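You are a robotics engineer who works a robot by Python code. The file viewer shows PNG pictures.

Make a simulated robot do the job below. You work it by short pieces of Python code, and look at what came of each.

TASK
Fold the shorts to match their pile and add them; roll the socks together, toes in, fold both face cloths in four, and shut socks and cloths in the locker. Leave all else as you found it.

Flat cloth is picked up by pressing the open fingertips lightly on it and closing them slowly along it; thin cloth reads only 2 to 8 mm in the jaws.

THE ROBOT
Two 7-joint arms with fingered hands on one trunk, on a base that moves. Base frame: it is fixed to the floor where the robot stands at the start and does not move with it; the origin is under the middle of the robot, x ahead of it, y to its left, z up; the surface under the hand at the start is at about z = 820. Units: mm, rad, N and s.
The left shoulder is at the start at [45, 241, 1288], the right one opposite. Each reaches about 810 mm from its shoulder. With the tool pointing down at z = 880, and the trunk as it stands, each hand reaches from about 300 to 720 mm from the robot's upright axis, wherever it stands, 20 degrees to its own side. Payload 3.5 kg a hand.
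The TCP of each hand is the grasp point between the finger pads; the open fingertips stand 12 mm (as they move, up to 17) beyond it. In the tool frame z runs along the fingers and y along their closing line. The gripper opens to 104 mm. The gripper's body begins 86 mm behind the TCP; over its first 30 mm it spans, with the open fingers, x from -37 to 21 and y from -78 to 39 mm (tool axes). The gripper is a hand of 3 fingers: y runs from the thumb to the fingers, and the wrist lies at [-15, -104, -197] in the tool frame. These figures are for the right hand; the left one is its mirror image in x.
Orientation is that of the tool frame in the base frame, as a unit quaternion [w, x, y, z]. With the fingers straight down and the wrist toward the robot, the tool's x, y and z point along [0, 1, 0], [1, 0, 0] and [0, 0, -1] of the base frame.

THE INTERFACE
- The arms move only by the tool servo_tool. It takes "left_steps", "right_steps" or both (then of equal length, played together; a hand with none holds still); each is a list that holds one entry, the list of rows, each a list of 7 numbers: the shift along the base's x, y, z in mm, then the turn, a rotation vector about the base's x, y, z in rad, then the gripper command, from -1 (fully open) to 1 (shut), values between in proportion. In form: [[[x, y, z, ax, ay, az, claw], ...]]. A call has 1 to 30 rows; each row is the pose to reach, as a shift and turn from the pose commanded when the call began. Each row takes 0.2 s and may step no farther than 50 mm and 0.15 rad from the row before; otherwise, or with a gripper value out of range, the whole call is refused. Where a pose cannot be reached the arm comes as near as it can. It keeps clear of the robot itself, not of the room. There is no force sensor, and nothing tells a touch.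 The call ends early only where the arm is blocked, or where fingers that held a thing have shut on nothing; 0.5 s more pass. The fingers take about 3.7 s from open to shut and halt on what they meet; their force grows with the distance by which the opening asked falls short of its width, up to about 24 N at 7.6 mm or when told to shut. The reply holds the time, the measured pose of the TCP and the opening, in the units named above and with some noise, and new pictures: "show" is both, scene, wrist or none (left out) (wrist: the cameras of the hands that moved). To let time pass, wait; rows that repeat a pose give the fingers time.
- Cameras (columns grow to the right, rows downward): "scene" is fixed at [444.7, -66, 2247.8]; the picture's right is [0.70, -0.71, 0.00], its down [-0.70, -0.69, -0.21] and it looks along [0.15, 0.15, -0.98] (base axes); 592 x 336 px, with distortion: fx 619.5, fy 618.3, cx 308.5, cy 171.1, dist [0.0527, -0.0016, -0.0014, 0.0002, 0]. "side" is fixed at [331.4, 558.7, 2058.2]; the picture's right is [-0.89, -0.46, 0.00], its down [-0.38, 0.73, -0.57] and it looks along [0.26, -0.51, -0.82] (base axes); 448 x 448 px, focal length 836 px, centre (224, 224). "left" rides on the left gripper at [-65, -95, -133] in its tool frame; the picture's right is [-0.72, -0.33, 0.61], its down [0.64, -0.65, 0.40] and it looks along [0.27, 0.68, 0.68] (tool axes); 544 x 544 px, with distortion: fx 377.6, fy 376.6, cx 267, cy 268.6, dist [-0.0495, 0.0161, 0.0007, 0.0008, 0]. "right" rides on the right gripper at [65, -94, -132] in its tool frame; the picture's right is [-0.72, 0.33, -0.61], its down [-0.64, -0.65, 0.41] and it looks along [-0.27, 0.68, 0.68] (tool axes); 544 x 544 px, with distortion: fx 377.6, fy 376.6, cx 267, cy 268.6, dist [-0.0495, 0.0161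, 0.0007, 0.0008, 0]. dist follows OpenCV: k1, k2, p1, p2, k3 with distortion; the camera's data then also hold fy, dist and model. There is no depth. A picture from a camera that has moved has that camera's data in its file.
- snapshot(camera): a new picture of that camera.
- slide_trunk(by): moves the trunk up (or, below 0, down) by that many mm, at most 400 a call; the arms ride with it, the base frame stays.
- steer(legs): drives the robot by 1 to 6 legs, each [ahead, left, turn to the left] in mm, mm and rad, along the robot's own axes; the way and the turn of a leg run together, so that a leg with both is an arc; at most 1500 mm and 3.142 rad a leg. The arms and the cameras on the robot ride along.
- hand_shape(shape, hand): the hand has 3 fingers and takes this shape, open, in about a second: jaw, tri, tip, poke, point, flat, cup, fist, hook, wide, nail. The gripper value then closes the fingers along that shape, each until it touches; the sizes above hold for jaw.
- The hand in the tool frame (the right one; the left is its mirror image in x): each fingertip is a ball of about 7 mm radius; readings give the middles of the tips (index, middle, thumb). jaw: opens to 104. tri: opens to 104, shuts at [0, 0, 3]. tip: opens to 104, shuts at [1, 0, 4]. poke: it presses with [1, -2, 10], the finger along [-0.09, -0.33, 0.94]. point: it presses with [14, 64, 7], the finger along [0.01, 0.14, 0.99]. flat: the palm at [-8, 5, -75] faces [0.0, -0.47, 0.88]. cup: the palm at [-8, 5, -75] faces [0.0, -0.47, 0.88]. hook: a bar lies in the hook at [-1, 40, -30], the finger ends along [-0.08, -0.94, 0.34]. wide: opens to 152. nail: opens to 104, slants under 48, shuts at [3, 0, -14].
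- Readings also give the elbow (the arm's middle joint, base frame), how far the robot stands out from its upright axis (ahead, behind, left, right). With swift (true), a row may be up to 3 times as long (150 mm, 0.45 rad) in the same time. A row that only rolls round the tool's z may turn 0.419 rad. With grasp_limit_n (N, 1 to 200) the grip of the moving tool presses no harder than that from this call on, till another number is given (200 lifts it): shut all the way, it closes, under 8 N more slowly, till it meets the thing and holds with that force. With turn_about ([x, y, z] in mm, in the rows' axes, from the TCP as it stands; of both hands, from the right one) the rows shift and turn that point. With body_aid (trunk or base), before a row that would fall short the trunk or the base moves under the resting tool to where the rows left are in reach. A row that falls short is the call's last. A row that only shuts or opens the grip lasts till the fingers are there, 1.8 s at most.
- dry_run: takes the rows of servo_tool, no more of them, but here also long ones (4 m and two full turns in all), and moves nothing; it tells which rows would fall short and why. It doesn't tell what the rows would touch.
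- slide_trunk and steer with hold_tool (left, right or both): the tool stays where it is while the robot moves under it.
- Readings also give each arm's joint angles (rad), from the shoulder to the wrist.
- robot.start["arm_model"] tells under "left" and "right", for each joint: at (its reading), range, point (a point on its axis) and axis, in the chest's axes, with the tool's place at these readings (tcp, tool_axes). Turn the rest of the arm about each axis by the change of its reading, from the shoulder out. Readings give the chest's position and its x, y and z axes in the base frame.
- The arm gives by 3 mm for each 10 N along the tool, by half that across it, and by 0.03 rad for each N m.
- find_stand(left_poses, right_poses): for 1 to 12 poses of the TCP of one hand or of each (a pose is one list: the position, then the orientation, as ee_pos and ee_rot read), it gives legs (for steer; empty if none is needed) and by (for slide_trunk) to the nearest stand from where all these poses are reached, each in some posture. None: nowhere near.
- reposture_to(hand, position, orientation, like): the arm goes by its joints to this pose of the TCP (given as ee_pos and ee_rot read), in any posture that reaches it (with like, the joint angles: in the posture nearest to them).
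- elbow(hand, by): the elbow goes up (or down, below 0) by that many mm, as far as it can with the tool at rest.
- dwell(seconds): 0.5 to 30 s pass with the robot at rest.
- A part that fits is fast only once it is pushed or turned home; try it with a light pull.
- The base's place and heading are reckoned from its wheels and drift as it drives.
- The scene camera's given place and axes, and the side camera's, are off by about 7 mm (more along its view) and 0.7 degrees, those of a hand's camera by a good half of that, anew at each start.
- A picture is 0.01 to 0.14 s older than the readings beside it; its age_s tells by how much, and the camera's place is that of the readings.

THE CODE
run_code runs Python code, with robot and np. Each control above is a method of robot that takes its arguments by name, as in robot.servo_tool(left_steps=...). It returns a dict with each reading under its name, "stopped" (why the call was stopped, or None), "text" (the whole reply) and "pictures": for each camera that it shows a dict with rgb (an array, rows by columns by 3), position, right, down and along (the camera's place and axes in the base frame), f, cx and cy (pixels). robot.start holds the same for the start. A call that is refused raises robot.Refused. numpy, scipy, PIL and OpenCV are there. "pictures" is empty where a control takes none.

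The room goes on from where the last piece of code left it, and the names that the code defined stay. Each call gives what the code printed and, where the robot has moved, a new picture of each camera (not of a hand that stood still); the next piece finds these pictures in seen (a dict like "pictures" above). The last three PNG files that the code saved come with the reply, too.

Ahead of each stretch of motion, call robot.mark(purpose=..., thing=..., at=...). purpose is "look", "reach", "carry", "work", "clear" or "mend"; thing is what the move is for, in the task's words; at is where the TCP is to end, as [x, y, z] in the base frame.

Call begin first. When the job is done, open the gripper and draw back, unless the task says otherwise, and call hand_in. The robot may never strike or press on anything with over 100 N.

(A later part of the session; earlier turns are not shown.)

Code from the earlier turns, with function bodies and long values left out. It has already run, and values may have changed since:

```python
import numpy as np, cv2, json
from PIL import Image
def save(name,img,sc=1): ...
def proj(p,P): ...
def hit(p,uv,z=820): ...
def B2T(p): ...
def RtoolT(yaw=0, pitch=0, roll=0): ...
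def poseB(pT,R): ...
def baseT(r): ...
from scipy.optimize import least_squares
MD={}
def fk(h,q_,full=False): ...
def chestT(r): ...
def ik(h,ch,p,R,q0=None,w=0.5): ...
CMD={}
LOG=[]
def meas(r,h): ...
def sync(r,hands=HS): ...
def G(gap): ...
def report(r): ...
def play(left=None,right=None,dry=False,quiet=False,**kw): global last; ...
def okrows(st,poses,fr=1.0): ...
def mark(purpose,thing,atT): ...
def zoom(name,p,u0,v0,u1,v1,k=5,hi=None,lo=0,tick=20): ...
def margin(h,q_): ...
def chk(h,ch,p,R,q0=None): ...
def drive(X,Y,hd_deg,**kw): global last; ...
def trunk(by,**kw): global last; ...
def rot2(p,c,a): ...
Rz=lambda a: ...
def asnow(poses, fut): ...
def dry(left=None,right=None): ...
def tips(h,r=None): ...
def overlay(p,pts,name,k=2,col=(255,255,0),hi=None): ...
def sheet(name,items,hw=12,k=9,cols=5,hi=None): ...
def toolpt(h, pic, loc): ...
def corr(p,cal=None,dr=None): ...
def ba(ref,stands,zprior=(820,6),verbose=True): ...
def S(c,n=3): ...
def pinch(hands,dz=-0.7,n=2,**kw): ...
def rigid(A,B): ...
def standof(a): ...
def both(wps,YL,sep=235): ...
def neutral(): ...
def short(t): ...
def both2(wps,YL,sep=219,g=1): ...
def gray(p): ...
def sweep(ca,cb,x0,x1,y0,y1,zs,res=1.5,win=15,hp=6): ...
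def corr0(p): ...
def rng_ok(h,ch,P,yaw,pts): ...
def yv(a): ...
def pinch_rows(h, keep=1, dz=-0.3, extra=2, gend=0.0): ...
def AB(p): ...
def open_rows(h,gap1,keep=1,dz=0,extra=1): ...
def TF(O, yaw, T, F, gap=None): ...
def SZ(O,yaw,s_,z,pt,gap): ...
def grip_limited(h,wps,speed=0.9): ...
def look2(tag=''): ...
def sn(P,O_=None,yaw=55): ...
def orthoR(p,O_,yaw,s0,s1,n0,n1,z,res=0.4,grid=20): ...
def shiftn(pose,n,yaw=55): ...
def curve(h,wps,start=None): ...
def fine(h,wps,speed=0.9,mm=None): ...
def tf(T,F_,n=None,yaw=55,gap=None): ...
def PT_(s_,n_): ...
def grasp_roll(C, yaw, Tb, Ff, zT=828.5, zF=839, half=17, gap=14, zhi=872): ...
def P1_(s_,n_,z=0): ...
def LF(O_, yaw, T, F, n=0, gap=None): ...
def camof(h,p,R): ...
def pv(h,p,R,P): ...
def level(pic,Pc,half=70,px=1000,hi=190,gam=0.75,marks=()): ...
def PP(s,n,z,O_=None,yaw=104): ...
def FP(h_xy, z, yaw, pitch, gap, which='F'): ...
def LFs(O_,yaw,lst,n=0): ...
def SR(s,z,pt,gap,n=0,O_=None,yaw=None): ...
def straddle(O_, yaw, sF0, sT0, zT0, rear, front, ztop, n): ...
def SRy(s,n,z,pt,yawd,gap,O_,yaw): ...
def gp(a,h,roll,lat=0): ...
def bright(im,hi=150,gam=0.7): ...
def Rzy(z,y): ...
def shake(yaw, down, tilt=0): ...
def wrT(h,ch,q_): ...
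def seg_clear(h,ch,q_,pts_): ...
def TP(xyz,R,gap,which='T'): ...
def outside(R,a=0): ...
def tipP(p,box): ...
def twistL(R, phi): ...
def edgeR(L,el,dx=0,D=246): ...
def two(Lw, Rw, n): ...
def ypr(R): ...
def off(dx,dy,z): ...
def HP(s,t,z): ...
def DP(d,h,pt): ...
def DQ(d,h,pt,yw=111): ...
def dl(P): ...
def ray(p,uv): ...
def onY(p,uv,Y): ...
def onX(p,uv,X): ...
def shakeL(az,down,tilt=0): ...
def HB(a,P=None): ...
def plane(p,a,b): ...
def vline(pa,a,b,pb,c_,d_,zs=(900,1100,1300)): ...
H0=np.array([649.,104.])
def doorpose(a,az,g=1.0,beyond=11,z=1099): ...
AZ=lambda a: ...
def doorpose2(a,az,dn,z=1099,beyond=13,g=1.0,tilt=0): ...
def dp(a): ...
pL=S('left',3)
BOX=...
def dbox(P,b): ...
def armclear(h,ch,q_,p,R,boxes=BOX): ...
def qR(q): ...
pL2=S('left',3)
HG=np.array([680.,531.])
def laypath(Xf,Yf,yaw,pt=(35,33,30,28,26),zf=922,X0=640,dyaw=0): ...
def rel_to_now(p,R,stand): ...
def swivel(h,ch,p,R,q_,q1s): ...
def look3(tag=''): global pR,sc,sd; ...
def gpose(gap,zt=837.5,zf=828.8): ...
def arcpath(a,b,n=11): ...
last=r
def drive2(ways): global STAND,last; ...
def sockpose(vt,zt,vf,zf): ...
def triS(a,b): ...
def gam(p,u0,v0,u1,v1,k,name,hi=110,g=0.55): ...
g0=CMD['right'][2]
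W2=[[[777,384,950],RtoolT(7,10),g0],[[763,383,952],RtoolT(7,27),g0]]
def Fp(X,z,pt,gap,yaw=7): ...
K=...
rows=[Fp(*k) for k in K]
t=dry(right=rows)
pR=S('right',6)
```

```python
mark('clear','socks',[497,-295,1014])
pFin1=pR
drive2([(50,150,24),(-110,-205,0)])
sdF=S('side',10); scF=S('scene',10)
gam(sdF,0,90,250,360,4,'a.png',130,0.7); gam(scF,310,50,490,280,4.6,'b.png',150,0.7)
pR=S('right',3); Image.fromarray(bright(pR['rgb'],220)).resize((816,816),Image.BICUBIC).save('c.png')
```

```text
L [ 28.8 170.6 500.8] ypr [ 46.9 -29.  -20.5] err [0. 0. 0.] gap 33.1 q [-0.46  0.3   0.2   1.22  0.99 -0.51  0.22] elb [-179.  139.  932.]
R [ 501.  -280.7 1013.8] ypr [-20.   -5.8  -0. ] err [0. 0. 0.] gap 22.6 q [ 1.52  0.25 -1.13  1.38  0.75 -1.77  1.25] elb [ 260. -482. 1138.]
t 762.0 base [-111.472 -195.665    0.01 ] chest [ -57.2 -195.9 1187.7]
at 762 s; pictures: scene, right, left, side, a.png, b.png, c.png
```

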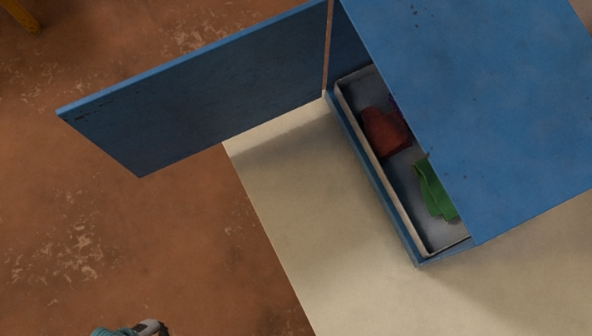

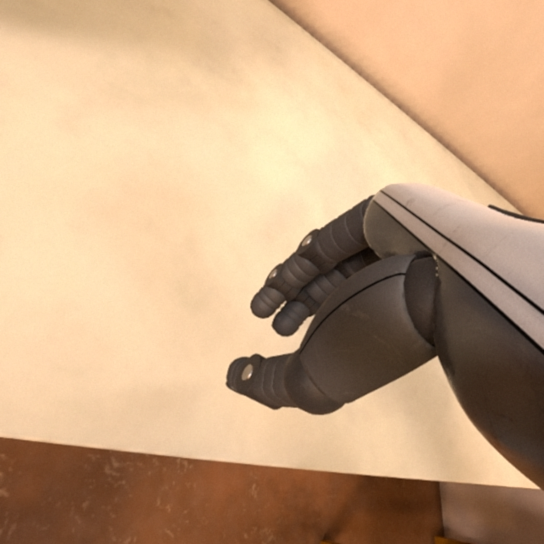

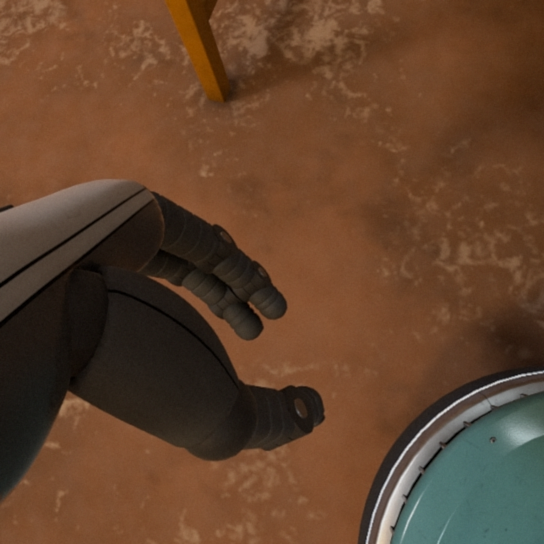

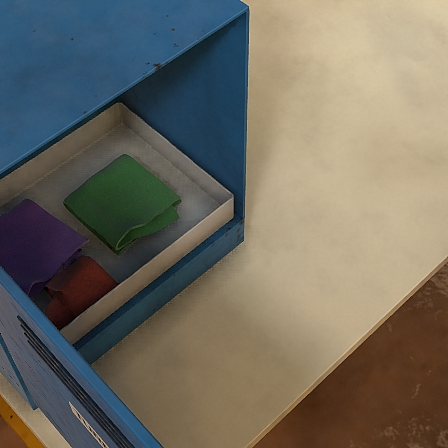

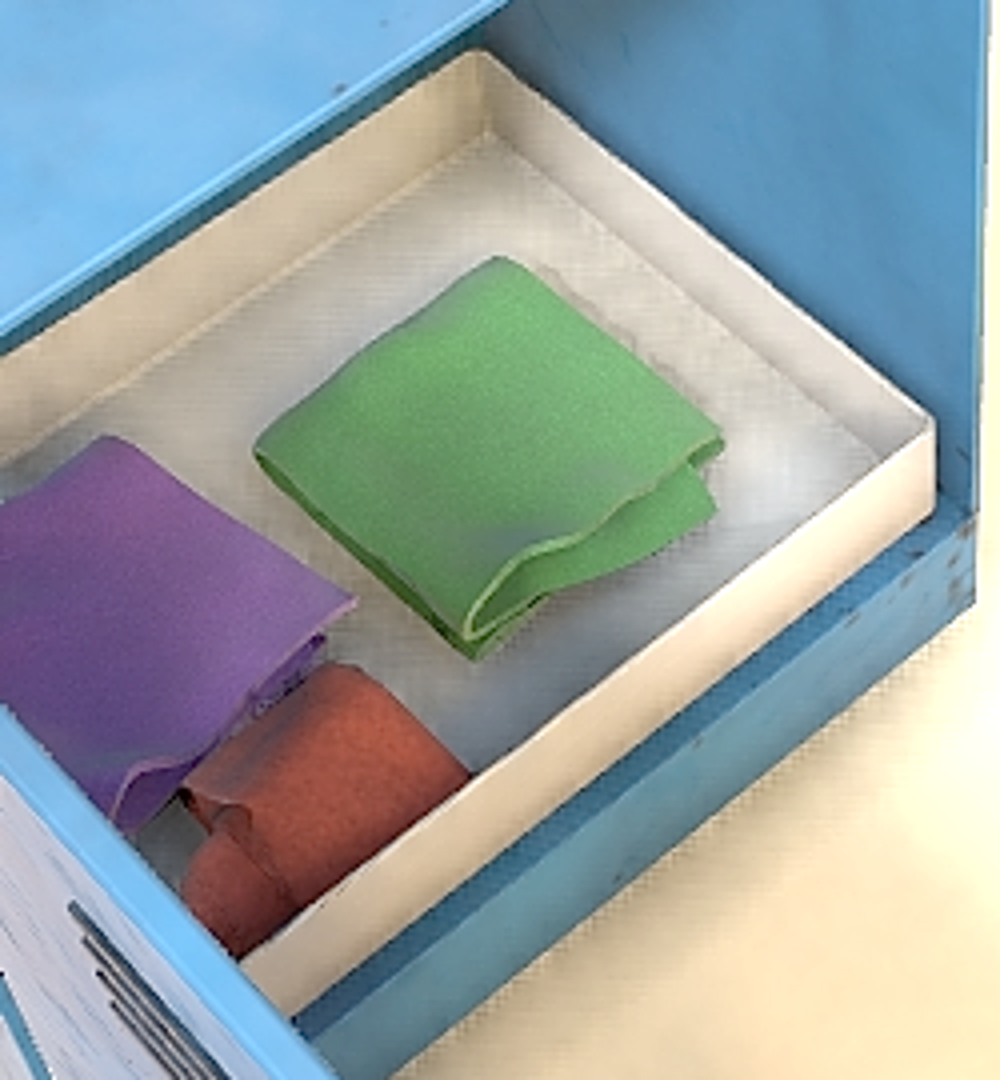

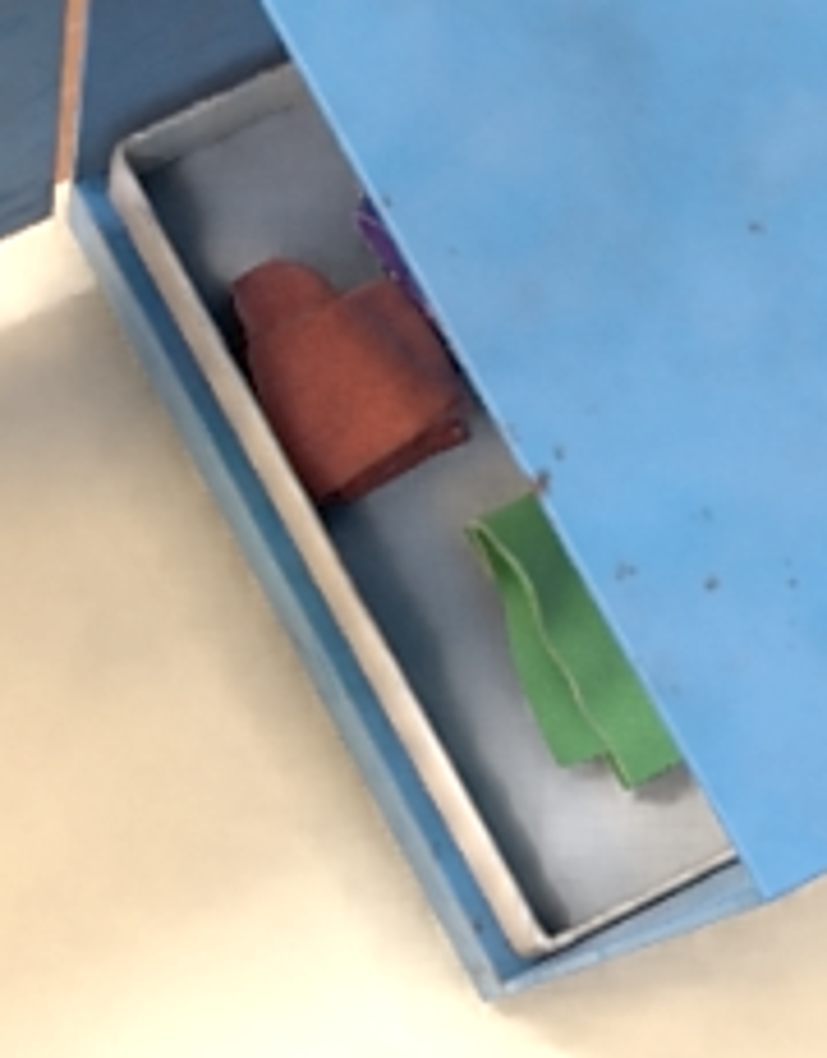

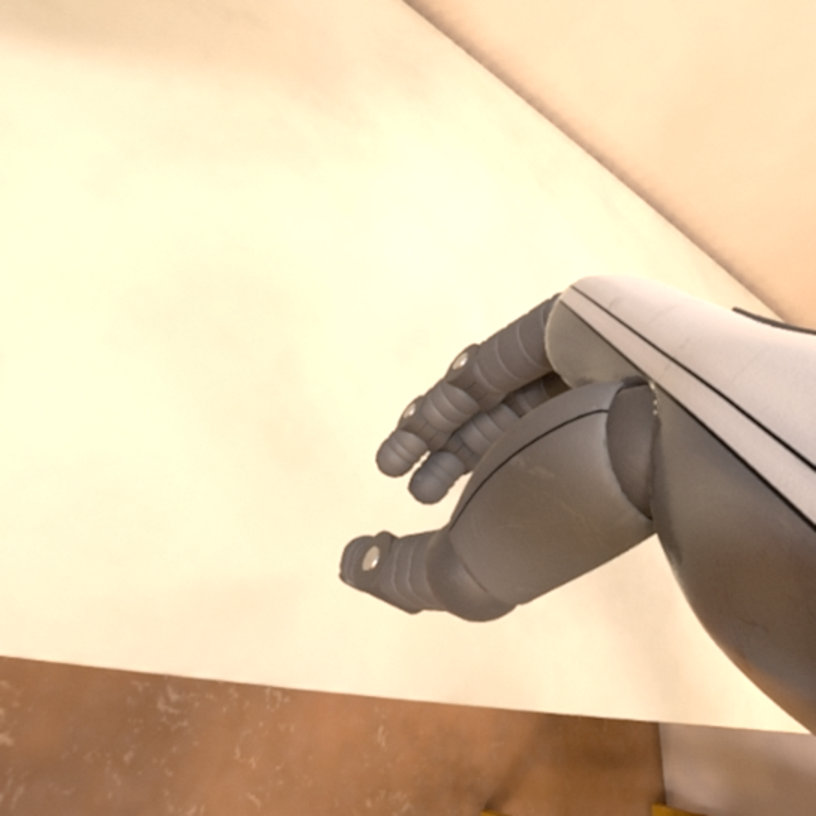

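```python
sc=S('scene',6); sd=S('side',6)
save('a.png',bright(sc['rgb'],230,0.8),2.2); save('b.png',bright(sd['rgb'],230,0.8),2)
for nm,P in (('bar',[253,555,1154]),('barlo',[253,555,1048]),('edge',[220,513,1345]),('HG',[680,531,1345])):
    print(nm,proj(sc,P).round(1),proj(sd,P).round(1))
```

```text
bar [103.1 115.5] [197.3 626.4]
barlo [120.5 131.3] [199.9 643.7]
edge [ 51.9 110.7] [257.5 577.5]
HG [320.  -20.3] [-70.9 243.4]
at 762 s; pictures: a.png, b.png
```

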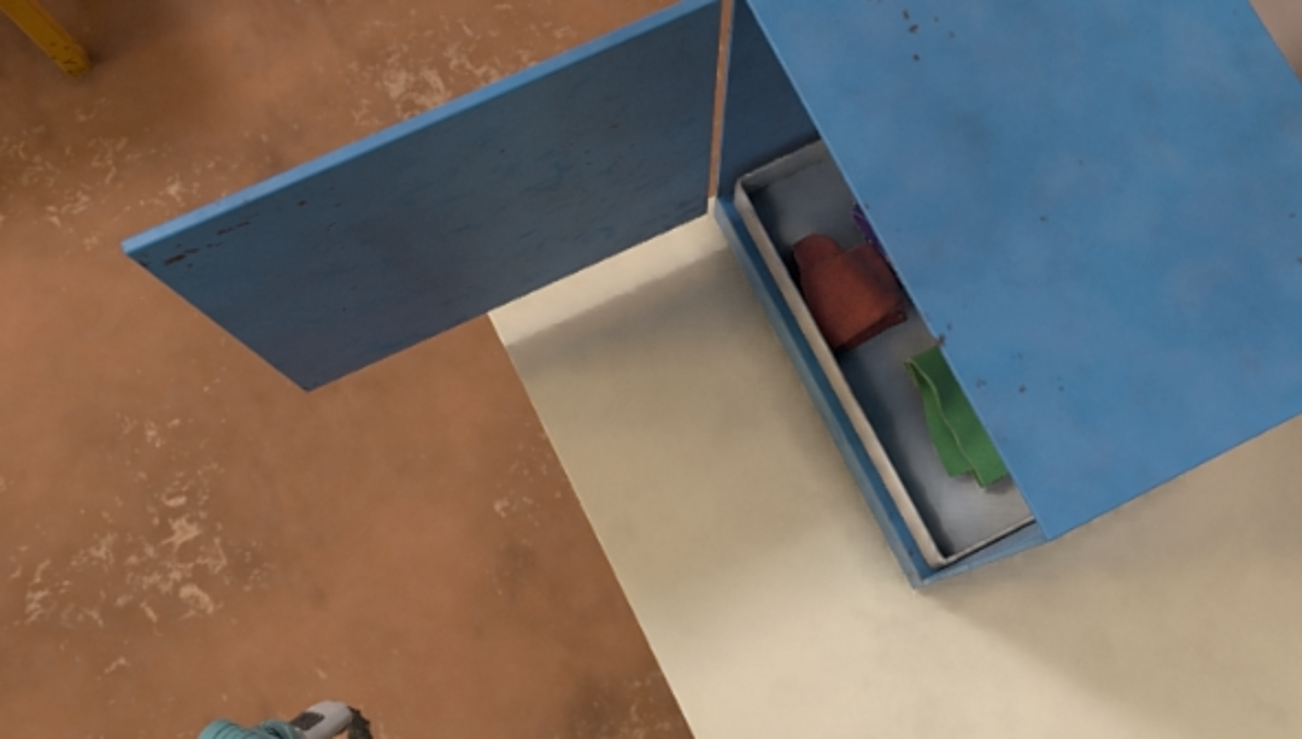

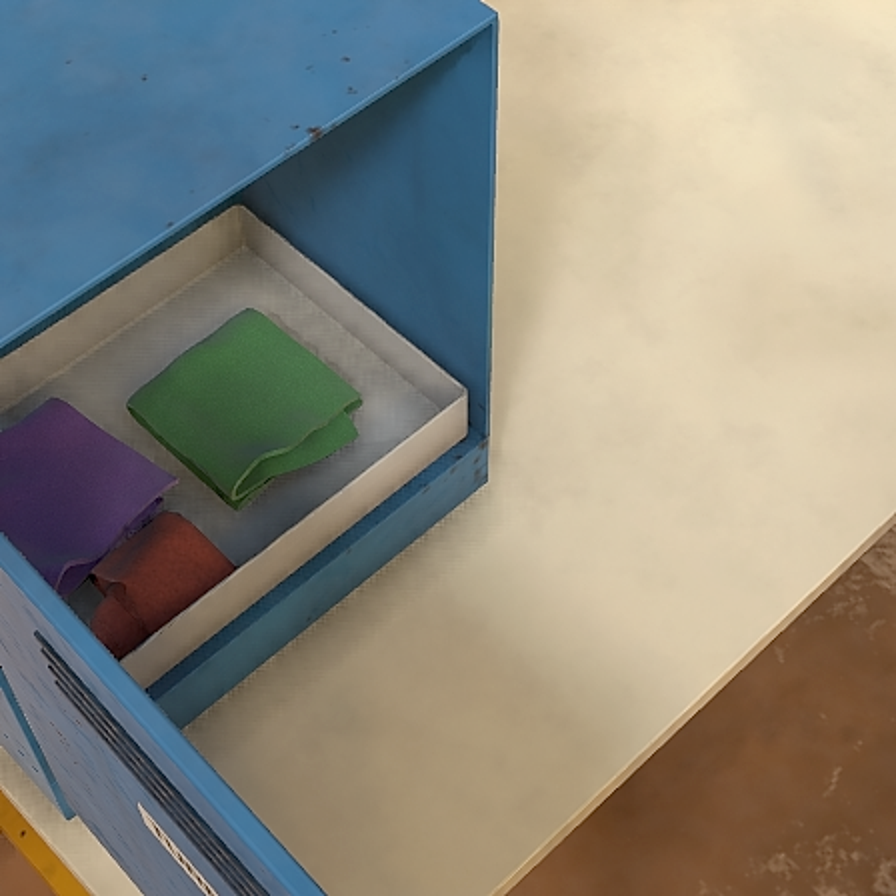

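```python
print(len(LOG))
for i,r in enumerate(LOG):
    try:
        p,R=meas(r,'left')
    except Exception as e: continue
    if p[2]>1060 and p[2]<1130 and abs(R[2,2])<0.35 and p[1]>0:
        z=R[:,2]
        print(i,r['t'],p.round(),'az',np.degrees(np.arctan2(z[1],z[0])).round(),'dn',np.degrees(-np.arcsin(z[2])).round(),'gap',r['left_finger_gap'],np.round(r['left_joint angles'],2),'base',np.round(baseT(r),2),'chest',chestT(r)[0].round())
print(MD['left']['rng'])
```

```text
249
188 595.5 [ 575.  122. 1100.] az -3.0 dn 15.0 gap 42.1 [ 0.56  0.21  0.    2.1  -0.47 -1.32  1.86] base [ -29.13 -254.97    0.  ] chest [  25. -253. 1189.]
189 597.3 [ 659.  103. 1096.] az -5.0 dn 15.0 gap 42.1 [ 0.76  0.21 -0.11  1.74 -0.5  -1.19  1.99] base [ -29.13 -254.97    0.  ] chest [  24. -253. 1189.]
190 600.0 [ 661.  103. 1095.] az -5.0 dn 15.0 gap 2.3 [ 0.76  0.21 -0.11  1.74 -0.5  -1.19  1.99] base [ -29.04 -254.94    0.  ] chest [  25. -253. 1189.]
191 603.0 [ 619.  108. 1096.] az -6.0 dn 15.0 gap 0.4 [ 0.65  0.25 -0.08  1.93 -0.44 -1.25  1.94] base [ -29.16 -254.88    0.  ] chest [  25. -253. 1189.]
192 607.6 [ 317.  343. 1092.] az -22.0 dn 8.0 gap 0.0 [-0.88  0.63  1.23  2.08  1.59 -0.35  1.09] base [ -29.16 -254.88    0.  ] chest [  25. -253. 1189.]
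193 609.9 [ 280.  548. 1093.] az -28.0 dn 8.0 gap 0.0 [-0.36  1.15  1.27  0.66  2.18 -1.16  0.08] base [ -29.13 -254.97    0.  ] chest [  25. -253. 1189.]
194 612.9 [ 180.  557. 1092.] az -22.0 dn 8.0 gap 33.1 [-0.64  0.99  1.58  0.78  2.17 -1.2   0.11] base [ -29.13 -254.97    0.  ] chest [  25. -253. 1190.]
[[-1.15192  2.96706]
 [-0.40143  2.56563]
 [-2.56563  2.56563]
 [ 0.03491  2.51327]
 [-2.86234  2.86234]
 [-2.00713  2.00713]
 [-3.00197  3.00197]]
at 762 s; pictures: none, as the robot has not moved
```

```python
ch=chestT(last); print(ch[0], np.round(ch[1],3))
q0=np.array(last['left_joint angles'])
Ppre=np.array([180,562,1092.]); Rpre=shakeL(-22,8)
for seed in ([-0.64,0.99,1.58,0.78,2.17,-1.2,0.11],[-0.5,0.9,1.2,1.0,2.0,-1.0,0.2],q0):
    qq,e=ik('left',ch,Ppre,Rpre,seed); print('pre',np.round(qq,2),round(e,1),armclear('left',ch,qq,Ppre,Rpre))
qq,e=ik('left',ch,Ppre,Rpre,[-0.64,0.99,1.58,0.78,2.17,-1.2,0.11])
for a in [89,80,70,60,50,40,30,20,10,5.5,0]:
    p,R,g=dp(a); qq,e=ik('left',ch,p,R,qq)
    _,_,pts=fk('left',qq,True); Sg=ch[0]+ch[1]@pts[1]; W=ch[0]+ch[1]@pts[5];E=ch[0]+ch[1]@pts[3]
    print(a,p.round(),np.round(qq,2),round(e,1),'S',Sg.round(),'W',W.round(),'E',E.round(),round(np.linalg.norm(W-Sg)))
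```

```text
[ -57.22848783 -195.94473757 1187.7       ] [[ 0.99  -0.01   0.143]
 [ 0.01   1.     0.001]
 [-0.143  0.     0.99 ]]
pre [-0.6   0.86  1.37  1.27  2.11 -0.86  0.36] 0.0 ([(83, 'thumb', 'door'), (92, 'palm', 'door')], array([-158.,  290., 1051.]), array([ -42.,  539., 1104.]))
pre [-0.53  0.85  1.39  1.27  2.03 -0.91  0.39] 0.0 ([(83, 'thumb', 'door'), (92, 'palm', 'door')], array([-150.,  288., 1042.]), array([ -42.,  539., 1104.]))
pre [-0.32  0.82  1.44  1.27  1.79 -1.05  0.45] 0.0 ([(83, 'thumb', 'door'), (92, 'palm', 'door')], array([-121.,  285., 1018.]), array([ -42.,  539., 1104.]))
89 [ 264.  549. 1092.] [-0.44  1.02  1.13  1.16  2.16 -0.82  0.31] 0.0 S [ -40.   45. 1185.] W [  41.  548. 1105.] E [-107.  314. 1064.] 516
80 [ 266.  482. 1092.] [-0.64  0.86  1.18  1.6   2.02 -0.57  0.58] 0.0 S [ -40.   45. 1185.] W [  42.  474. 1105.] E [-160.  289. 1052.] 445
70 [ 280.  409. 1092.] [-0.68  0.75  1.13  1.96  1.5  -0.43  1.12] 0.0 S [ -40.   45. 1185.] W [  57.  394. 1105.] E [-183.  267. 1038.] 371
60 [ 307.  340. 1092.] [-0.38  0.59  0.97  2.22  0.93 -0.67  1.49] 0.0 S [ -40.   45. 1185.] W [  84.  317. 1105.] E [-146.  231.  971.] 310
50 [ 345.  276. 1092.] [-0.14  0.49  0.74  2.36  0.58 -0.86  1.64] 0.0 S [ -40.   45. 1185.] W [ 123.  250. 1105.] E [-93. 204. 933.] 274
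40 [ 394.  219. 1092.] [ 0.1   0.39  0.46  2.38  0.26 -1.    1.69] 0.0 S [ -40.   45. 1185.] W [ 172.  191. 1105.] E [-27. 170. 909.] 270
30 [ 452.  172. 1092.] [ 0.31  0.26  0.23  2.27  0.01 -1.04  1.69] 0.0 S [ -40.   45. 1185.] W [ 231.  142. 1105.] E [ 36. 129. 904.] 298
20 [ 517.  137. 1093.] [ 0.53  0.1   0.06  2.05 -0.33 -1.08  1.74] 0.0 S [ -40.   45. 1185.] W [ 301.   85. 1114.] E [101.  78. 919.] 350
10 [ 588.  114. 1095.] [ 0.76 -0.01 -0.02  1.72 -0.59 -1.07  1.86] 0.0 S [ -40.   45. 1185.] W [ 379.   40. 1127.] E [158.  44. 955.] 423
5.5 [ 621.  108. 1096.] [ 0.87 -0.04 -0.04  1.52 -0.69 -1.05  1.94] 0.0 S [ -40.   45. 1185.] W [ 416.   24. 1132.] E [182.  34. 979.] 460
0 [ 661.  103. 1096.] [ 1.   -0.04 -0.04  1.27 -0.75 -0.97  2.05] 0.0 S [ -40.   45. 1185.] W [ 457.   19. 1132.] E [ 206.   33. 1009.] 501
at 762 s; pictures: none, as the robot has not moved
```

```python
Ppre=np.array([170,566,1092.]); Rpre=shakeL(-22,8)
qpre,e=ik('left',ch,Ppre,Rpre,[-0.5,0.9,1.2,1.0,2.0,-1.0,0.2]); print(np.round(qpre,2),e)
for s in np.linspace(0,1,11):
    qq=q0+(qpre-q0)*s; pc,Rc_=fk('left',qq); p=ch[0]+ch[1]@pc; R=ch[1]@Rc_
    print(round(s,1),p.round(),round(dbox(p,BOX['door'])),round(dbox(p,BOX['table'])),armclear('left',ch,qq,p,R))
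for k,v in list(globals().items()):
    if isinstance(v,dict) and 'rgb' in v and 'position' in v:
        c=B2T(v['position'])
        if c[1]>350 and c[0]<350 and c[2]<1400: print(k,c.round(),v.get('stand'))
```

```text
[-0.54  0.85  1.41  1.24  2.04 -0.94  0.37] 0.0009300850476024696
0.0 [ 28. 170. 501.] 536 489 ([(362, 'fore', 'door'), (368, 'palm', 'door')], array([-179.,  138.,  932.]), array([-35., 224., 708.]))
0.1 [ 45. 234. 526.] 474 461 ([(318, 'fore', 'door'), (324, 'palm', 'door')], array([-178.,  157.,  940.]), array([-34., 276., 732.]))
0.2 [ 63. 295. 560.] 409 428 ([(279, 'fore', 'door'), (284, 'palm', 'door')], array([-177.,  175.,  948.]), array([-33., 324., 760.]))
0.3 [ 83. 353. 602.] 341 390 ([(228, 'cam', 'door'), (240, 'palm', 'door')], array([-175.,  192.,  957.]), array([-32., 369., 794.]))
0.4 [102. 406. 653.] 270 351 ([(176, 'cam', 'door'), (189, 'palm', 'door')], array([-173.,  209.,  968.]), array([-32., 409., 831.]))
0.5 [122. 453. 712.] 198 316 ([(141, 'palm', 'door'), (142, 'cam', 'door')], array([-170.,  225.,  979.]), array([-33., 444., 873.]))
0.6 [139. 494. 778.] 127 291 ([(107, 'palm', 'door'), (121, 'thumb', 'door')], array([-167.,  239.,  991.]), array([-35., 475., 917.]))
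0.7 [154. 526. 850.] 68 278 ([(96, 'palm', 'door'), (97, 'thumb', 'door')], array([-164.,  253., 1003.]), array([-37., 500., 963.]))
0.8 [165. 549. 928.] 54 286 ([(91, 'thumb', 'door'), (95, 'palm', 'door')], array([-160.,  266., 1016.]), array([ -41.,  519., 1010.]))
0.9 [ 171.  563. 1009.] 56 322 ([(90, 'thumb', 'door'), (98, 'palm', 'door')], array([-156.,  278., 1030.]), array([ -46.,  534., 1058.]))
1.0 [ 170.  566. 1092.] 59 377 ([(94, 'thumb', 'door'), (103, 'palm', 'door')], array([-151.,  289., 1043.]), array([ -52.,  543., 1104.]))
lc0 [ 238.  389. 1391.] 0
l15 [267. 605. 965.] 5
l16 [ 277.  577. 1054.] 5
pL [ -51.  535. 1175.] 9
pL2 [-140.  496. 1176.] 9
at 762 s; pictures: none, as the robot has not moved
```

```python
mark('reach','locker door handle',Ppre)
pb=poseB(Ppre,Rpre)
r=robot.reposture_to(hand='left',position=pb[:3],orientation=pb[3:],like=[float(v) for v in qpre]); last=r; LOG.append(r); sync(r,['left'])
report(r)
pH=S('left',4)
save('a.png',bright(pH['rgb'],200,0.8),1.6)
save('b.png',bright(pL['rgb'],200,0.8),1.6)
print(B2T(pH['position']).round(), B2T(pL['position']).round())
for P in ([253,555,1154],[253,555,1048],[253,555,1100]): print(proj(pH,P).round(1))
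```

```text
L [ 169.5  565.7 1091.4] ypr [ 67.9  -0.2 -82. ] err [0. 0. 0.] gap 33.1 q [-0.54  0.85  1.41  1.24  2.04 -0.94  0.37] elb [-152.  288. 1043.]
R [ 500.7 -280.8 1013.9] ypr [-20.   -5.8  -0. ] err [-0.3 -0.1  0.1] gap 22.6 q [ 1.52  0.25 -1.13  1.38  0.75 -1.77  1.25] elb [ 260. -483. 1137.]
t 765.1 base [-111.689 -195.953    0.01 ] chest [ -57.4 -196.  1187.2]
[-153.  501. 1174.] [ -51.  535. 1175.]
[428.2 270.4]
[305.7 378.3]
[361.1 329.7]
at 765 s; pictures: scene, left, side, a.png, b.png
```

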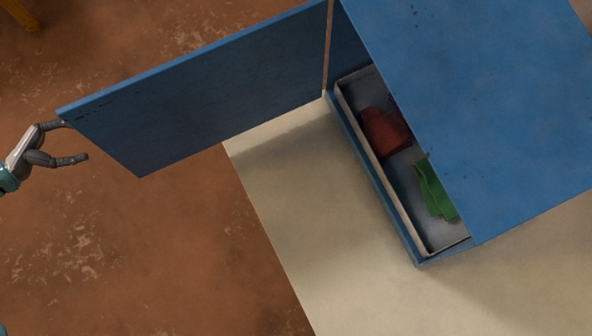

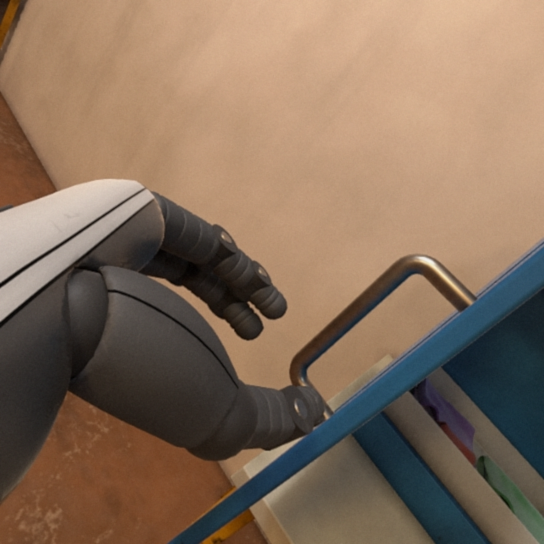

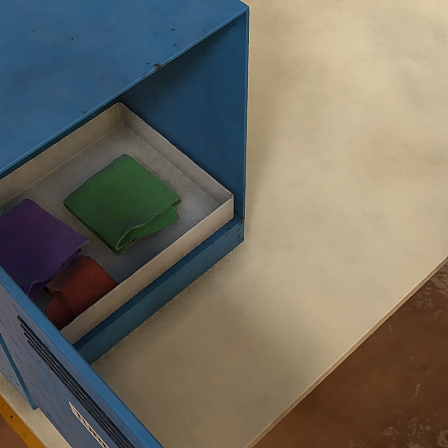

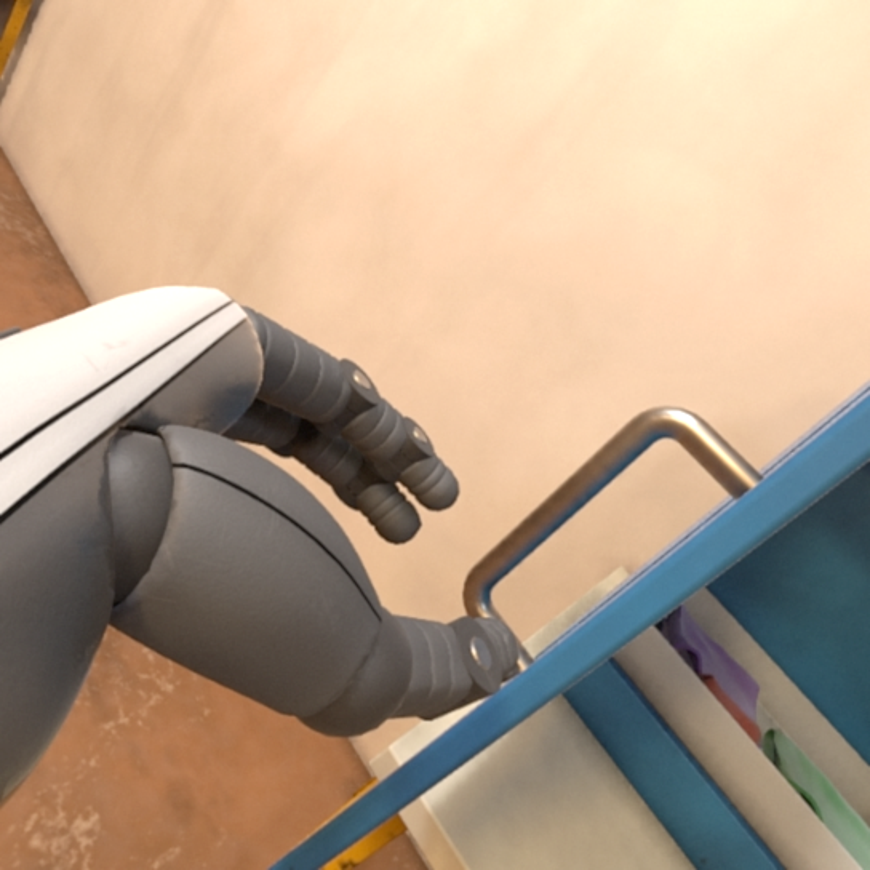

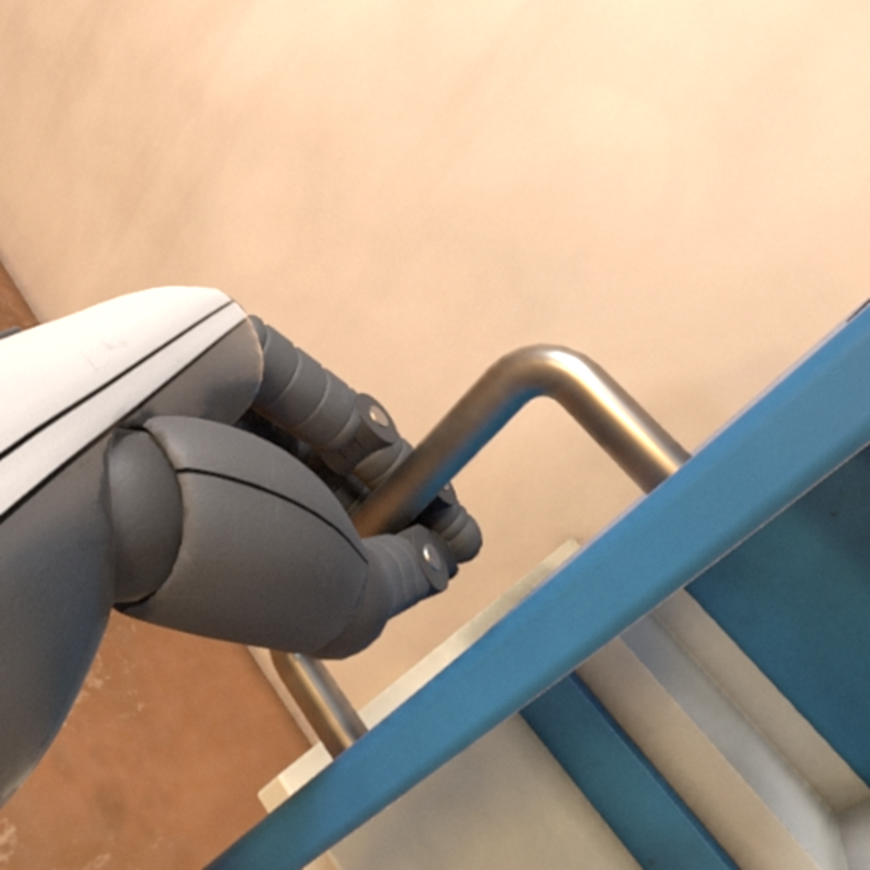

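```python
print(np.round(pH['position'],1),np.round(pL2['position'],1),np.round(pL['position'],1))
zoom('a.png',pH,250,220,544,480,k=3,hi=220)
zoom('b.png',pL2,250,220,544,480,k=3,hi=220)
for P in ([253,555,1154],[253,555,1048],[253,555,1100]): print(proj(pH,P).round(1),proj(pL2,P).round(1),proj(pL,P).round(1))
```

```text
[  21.6  523.  1174.1] [  32.1  513.9 1175.5] [ 128.6  521.4 1175.1]
[428.2 270.4] [412.8 259.5] [339.1 228.5]
[305.7 378.3] [290.5 371.6] [171.2 402.4]
[361.1 329.7] [345.6 321.3] [242.3 328.9]
at 765 s; pictures: a.png, b.png
```

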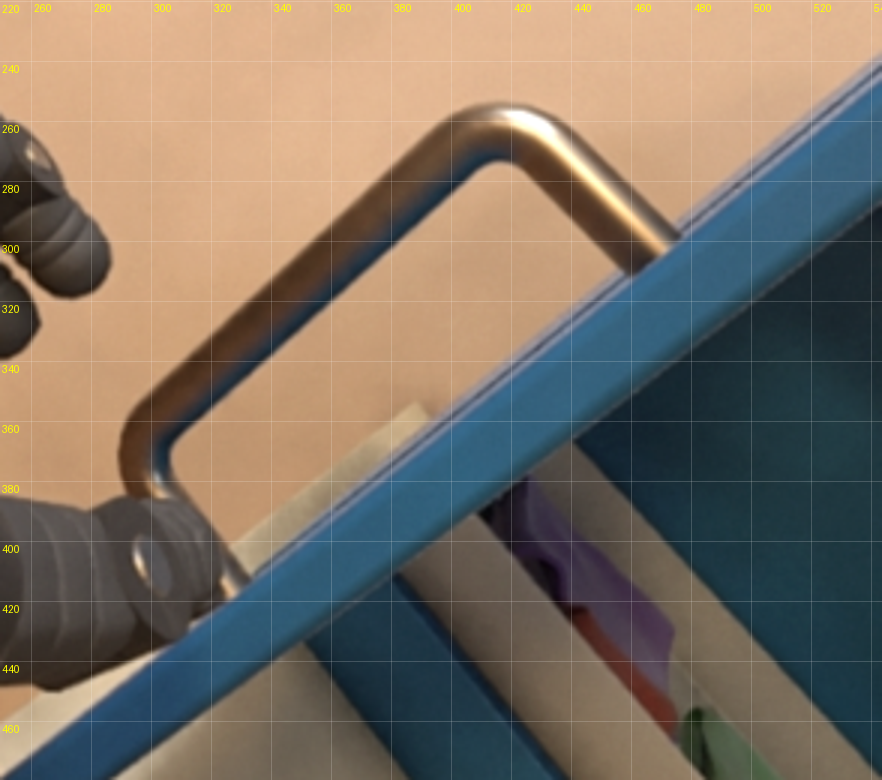

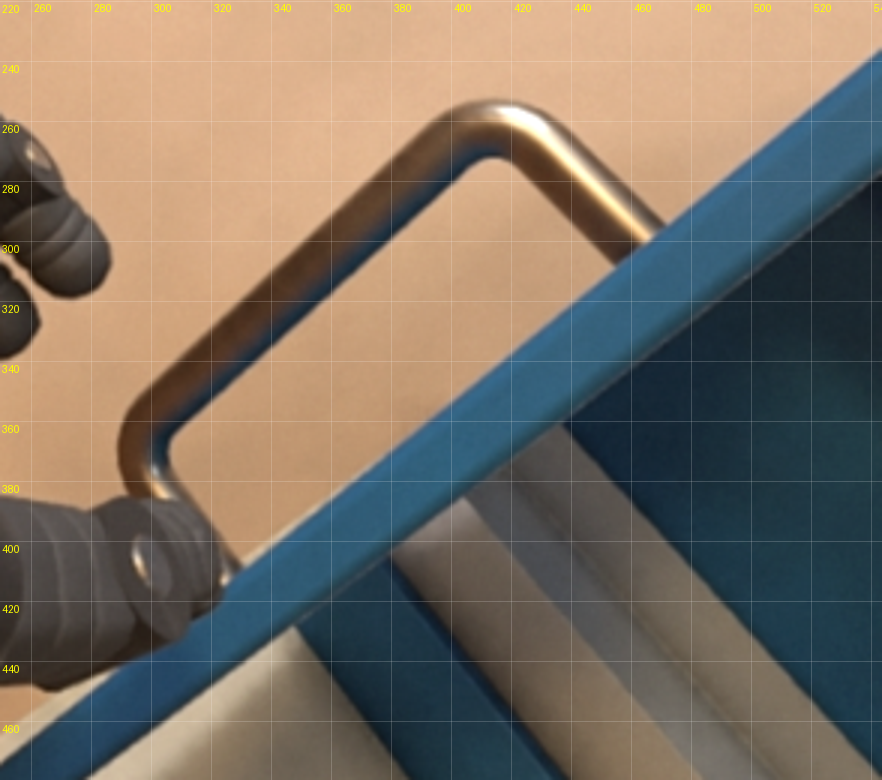

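```python
A=pL2['rgb'].astype(np.float32).mean(2); B=pH['rgb'].astype(np.float32).mean(2)
ov=np.stack([bright(A,170,0.7),bright(B,170,0.7),bright(B,170,0.7)],-1)
save('a.png',ov,1.8)
zoom('b.png',pH,200,380,544,544,k=3.5,hi=160)
zoom('c.png',pL2,200,380,544,544,k=3.5,hi=160)
print(np.round(np.array([pH['right'],pH['down'],pH['along']]),4)); print(np.round(np.array([pL2['right'],pL2['down'],pL2['along']]),4))
```

```text
[[ 0.5334 -0.567   0.6277]
 [ 0.0443 -0.7223 -0.6901]
 [ 0.8447  0.3959 -0.3602]]
[[ 0.5362 -0.5675  0.6248]
 [ 0.0435 -0.7206 -0.692 ]
 [ 0.8429  0.3982 -0.3616]]
at 765 s; pictures: a.png, b.png, c.png
```

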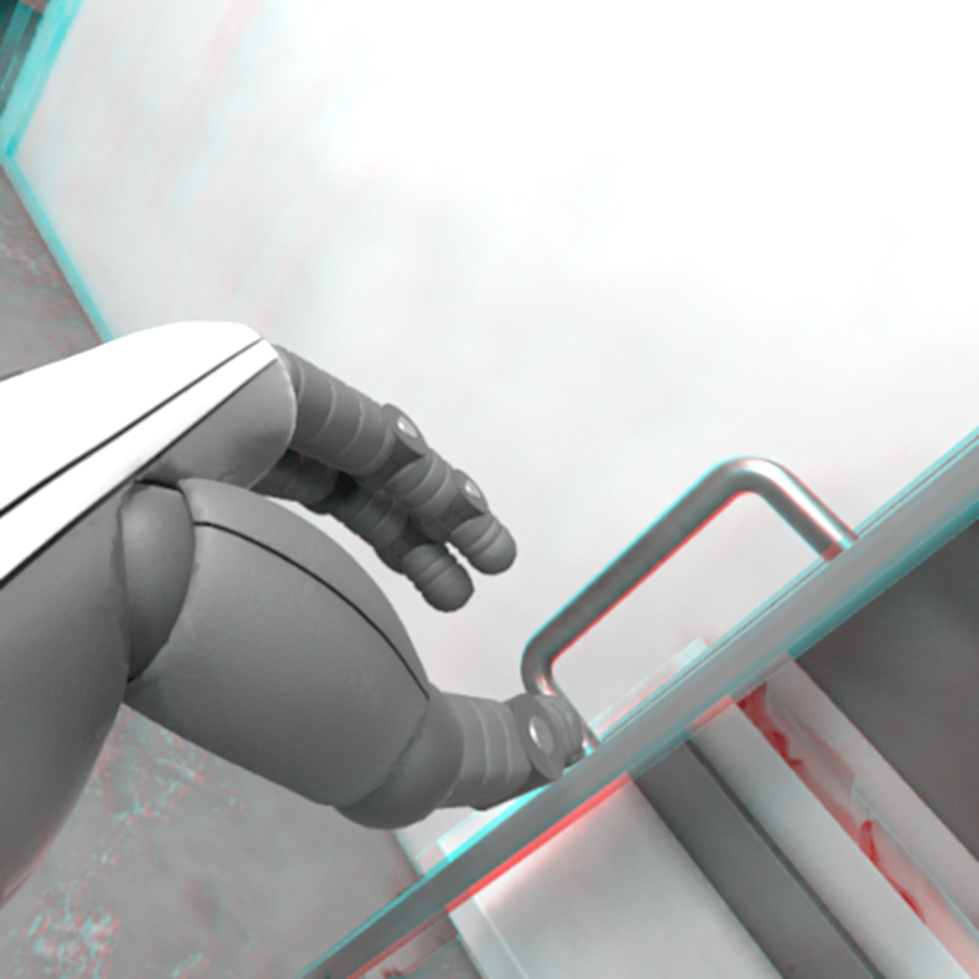

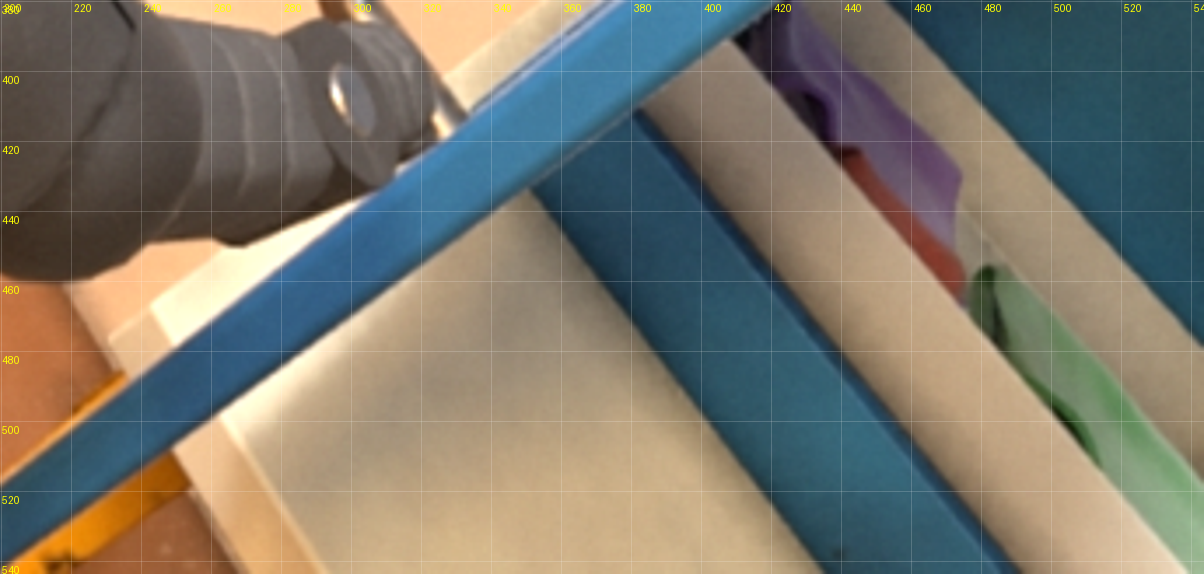

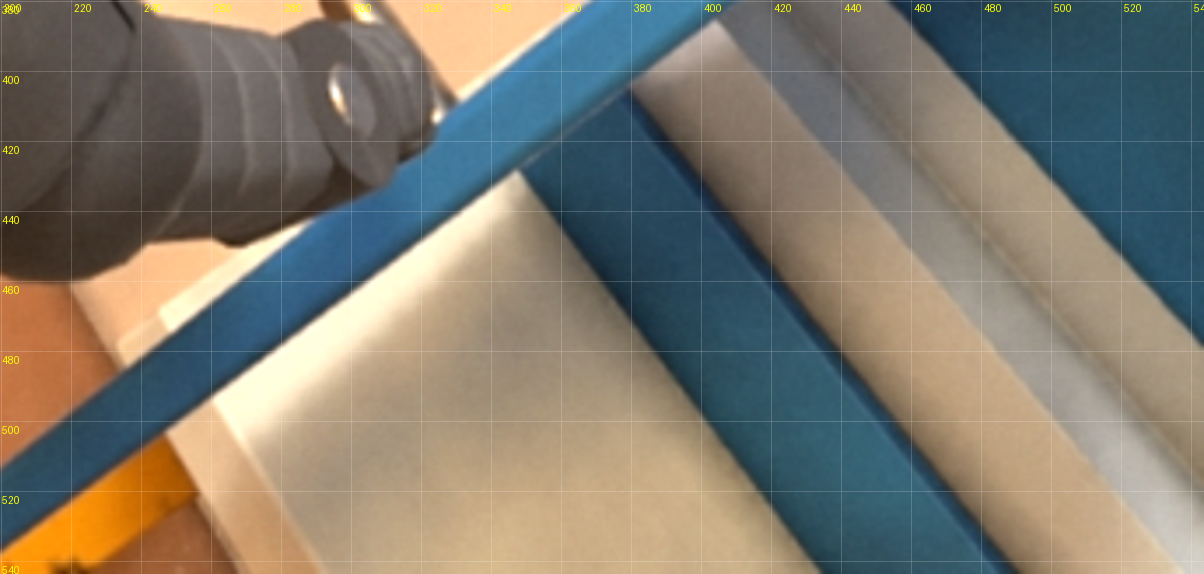

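```python
from scipy.ndimage import map_coordinates, gaussian_filter
def edgeshift(uv,n,L=9,W=6):
    n=np.array(n,float); n/=np.linalg.norm(n); t=np.array([-n[1],n[0]])
    s=np.arange(-L,L+.01,0.1); res=[]
    for im in (pL2['rgb'],pH['rgb']):
        pr=np.zeros((len(s),3))
        for w in np.arange(-W,W+1):
            P=np.array(uv)[None]+s[:,None]*n+w*t
            for c in range(3): pr[:,c]+=map_coordinates(gaussian_filter(im[...,c].astype(float),0.7),[P[:,1],P[:,0]],order=1)
        g=np.linalg.norm(np.gradient(pr,axis=0),axis=1); i=g.argmax(); m=(abs(s-s[i])<1.6); res.append((g[m]*s[m]).sum()/g[m].sum())
    return np.array(uv)+res[0]*n,n,res[1]-res[0]
obs=[]
def add(uv,n,f,name,L=9,W=6):
    u0,n,d=edgeshift(uv,n,L,W); P=f(u0); obs.append((P,u0,n,d)); print(name,u0.round(1),P.round(),round(d,2))
nb=[0.66,0.75]
add((350,304),nb,lambda u:onX(pL2,u,253),'bar outer',6)
add((362,317),nb,lambda u:onX(pL2,u,253),'bar inner',6)
add((452,272),[0.72,-0.69],lambda u:onX(pL2,u,253),'post top',6,4)
add((438,289),[0.72,-0.69],lambda u:onX(pL2,u,253),'post bot',6,4)
add((290,474),[0.59,0.81],lambda u:onX(pL2,u,220),'door inner edge',9)
add((400,490),[0.79,-0.61],lambda u:hit(pL2,u,821),'plinth foot',7)
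add((445,487),[0.79,-0.61],lambda u:onX(pL2,u,701),'plinth top',6)
add((500,430),[0.74,-0.67],lambda u:onX(pL2,u,1000),'tray back rim',7)
add((256,520),[0.86,-0.5],lambda u:onX(pL2,u,435),'table lower front',7,4)
add((252,462),[0.55,0.83],lambda u:hit(pL2,u,821),'table left edge',6,3)
add((35,140),[0.87,-0.5],lambda u:hit(pL2,u,0),'wall foot',9)
add((25,35),[0.9,0.43],lambda u:onX(pL2,u,1250),'wall end',14)
def tf(P,x):
    c_,s_=np.cos(x[2]),np.sin(x[2]); v=P[:2]-[253,555]
    return np.array([253+x[0]+c_*v[0]-s_*v[1],555+x[1]+s_*v[0]+c_*v[1],P[2]+x[3]])
def res(x): return np.array([(proj(pH,tf(P,x))-u0)@n-d for P,u0,n,d in obs]+[x[3]/1.0])
o=least_squares(res,[0,0,0,0],loss='soft_l1',x_scale=[1,1,.01,1]); print(o.x[:2].round(1),np.degrees(o.x[2]).round(2),o.x[3].round(1),res(o.x).round(1))
for nm,P in (('bar',[253,555,0]),('HG',[680,531,0]),('H0',[649,104,0])): print(nm,tf(np.array(P,float),o.x).round(1))
```

```text
bar outer [348.5 302.3] [ 253.  562. 1109.] 1.95
bar inner [361.2 316.1] [ 253.  551. 1110.] 2.16
post top [450.3 273.6] [ 253.  536. 1163.] -2.94
post bot [436.7 290.3] [ 253.  534. 1151.] 0.76
door inner edge [288.5 471.9] [ 220.  508. 1028.] 5.21
plinth foot [396.  493.1] [695. 365. 821.] 0.13
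plinth top [445.6 486.6] [701. 335. 897.] 0.12
tray back rim [499.4 430.5] [1000.  292.  955.] -0.26
table lower front [256.4 519.7] [435. 479. 776.] -0.46
table left edge [252.3 462.5] [433. 536. 821.] -2.98
wall foot [ 36.2 139.3] [1167. 2837.    0.] -7.19
wall end [28.9 36.9] [1250. 3723.  316.] -15.95
[-11.7   6.8] 1.37 -0.6 [ 0.3  0.3  3.4 -0.5 -0.6 -0.1 -0.3 -0.4 -0.2  0.   0.1 -0.1 -0.6]
bar [241.3 561.8  -0.6]
HG [668.7 548.   -0.6]
H0 [647.9 120.4  -0.6]
at 765 s; pictures: none, as the robot has not moved
```

```python
XD=o.x.copy(); DH=np.degrees(XD[2])
HGold,H0old=HG.copy(),H0.copy()
HG=tf(np.r_[HGold,0],XD)[:2]; H0=tf(np.r_[H0old,0],XD)[:2]
def old2new(p): return tf(np.array(p,float),XD)*[1,1,0]+[0,0,p[2]]
def dq(a,beyond=20,g=1.0,lat=2.0):
    az=np.interp(a,[0,8,28,40,60,89],[-5,-8,-20,-25,-27,-28])+DH
    dn=np.interp(a,[5.5,28],[15,8]); z=np.interp(a,[5.5,28],[1100,1095])
    R=shakeL(az,dn); b=HB(a)
    return (np.array([b[0],b[1],z])+beyond*R[:,2]+lat*R[:,1],R,g)
qq=np.array(last['left_joint angles']); ch=chestT(last)
for a in [89,80,70,60,50,45,40,30,20,10,5,0]:
    p,R,g=dq(a); qq,e=ik('left',ch,p,R,qq); print(a,p.round(1),np.round(qq,2),round(e,1))
Pin=old2new([275,560.5,1092.5]); Rin=shakeL(-28+DH,8)
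CMD['left'][2]=G(33.1)
rows=fine('left',[(old2new([215,559.5,1092]),shakeL(-24+DH,8),G(36)),(Pin,Rin,G(36))],mm=16)
print(len(rows),Pin.round(1)); t=dry(left=rows); print(t); assert 'short' not in t
mark('reach','locker door handle',Pin)
play(left=rows)
pI=S('left',3); save('a.png',bright(pI['rgb'],200,0.8),1.6)
```

```text
89 [ 259.4  554.2 1092.2] [-0.38  1.    1.16  1.16  2.07 -0.85  0.35] 0.0
80 [ 262.6  487.2 1092.2] [-0.54  0.84  1.19  1.57  1.94 -0.66  0.6 ] 0.0
70 [ 278.4  414.4 1092.2] [-0.66  0.76  1.14  1.91  1.65 -0.47  0.96] 0.0
60 [ 306.7  345.4 1092.2] [-0.43  0.65  1.    2.15  1.11 -0.61  1.37] 0.0
50 [ 346.6  282.6 1092.2] [-0.17  0.55  0.77  2.3   0.71 -0.8   1.58] 0.0
45 [ 370.5  254.1 1092.2] [-0.05  0.5   0.64  2.33  0.54 -0.88  1.64] 0.0
40 [ 396.9  227.7 1092.2] [ 0.08  0.45  0.49  2.33  0.38 -0.94  1.67] 0.0
30 [ 456.2  183.4 1092.2] [ 0.33  0.28  0.24  2.24  0.02 -1.03  1.69] 0.0
20 [ 522.5  150.5 1093.1] [ 0.55  0.12  0.08  2.02 -0.3  -1.06  1.74] 0.0
10 [ 593.5  129.8 1094.3] [ 0.78  0.02 -0.01  1.68 -0.58 -1.05  1.86] 0.0
5 [ 630.2  124.  1094.8] [ 0.9  -0.01 -0.02  1.47 -0.68 -1.02  1.95] 0.0
0 [ 667.3  121.2 1094.8] [ 1.03 -0.02 -0.04  1.21 -0.78 -0.96  2.09] 0.0
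7 [ 263.1  567.8 1092.5]
every row is in reach
L [ 263.6  568.  1092.4] ypr [ 63.4   0.1 -82.2] err [ 0.5  0.2 -0.1] gap 34.7 q [-0.3   1.04  1.12  1.05  2.07 -0.89  0.3 ] elb [ -87.  317. 1061.]
R [ 500.6 -280.9 1013.9] ypr [-20.   -5.8  -0. ] err [-0.4 -0.1  0.1] gap 22.6 q [ 1.52  0.25 -1.13  1.38  0.75 -1.77  1.25] elb [ 260. -483. 1137.]
t 767.0 base [-111.689 -195.953    0.01 ] chest [ -57.5 -196.  1187.2]
at 767 s; pictures: scene, left, side, a.png
```

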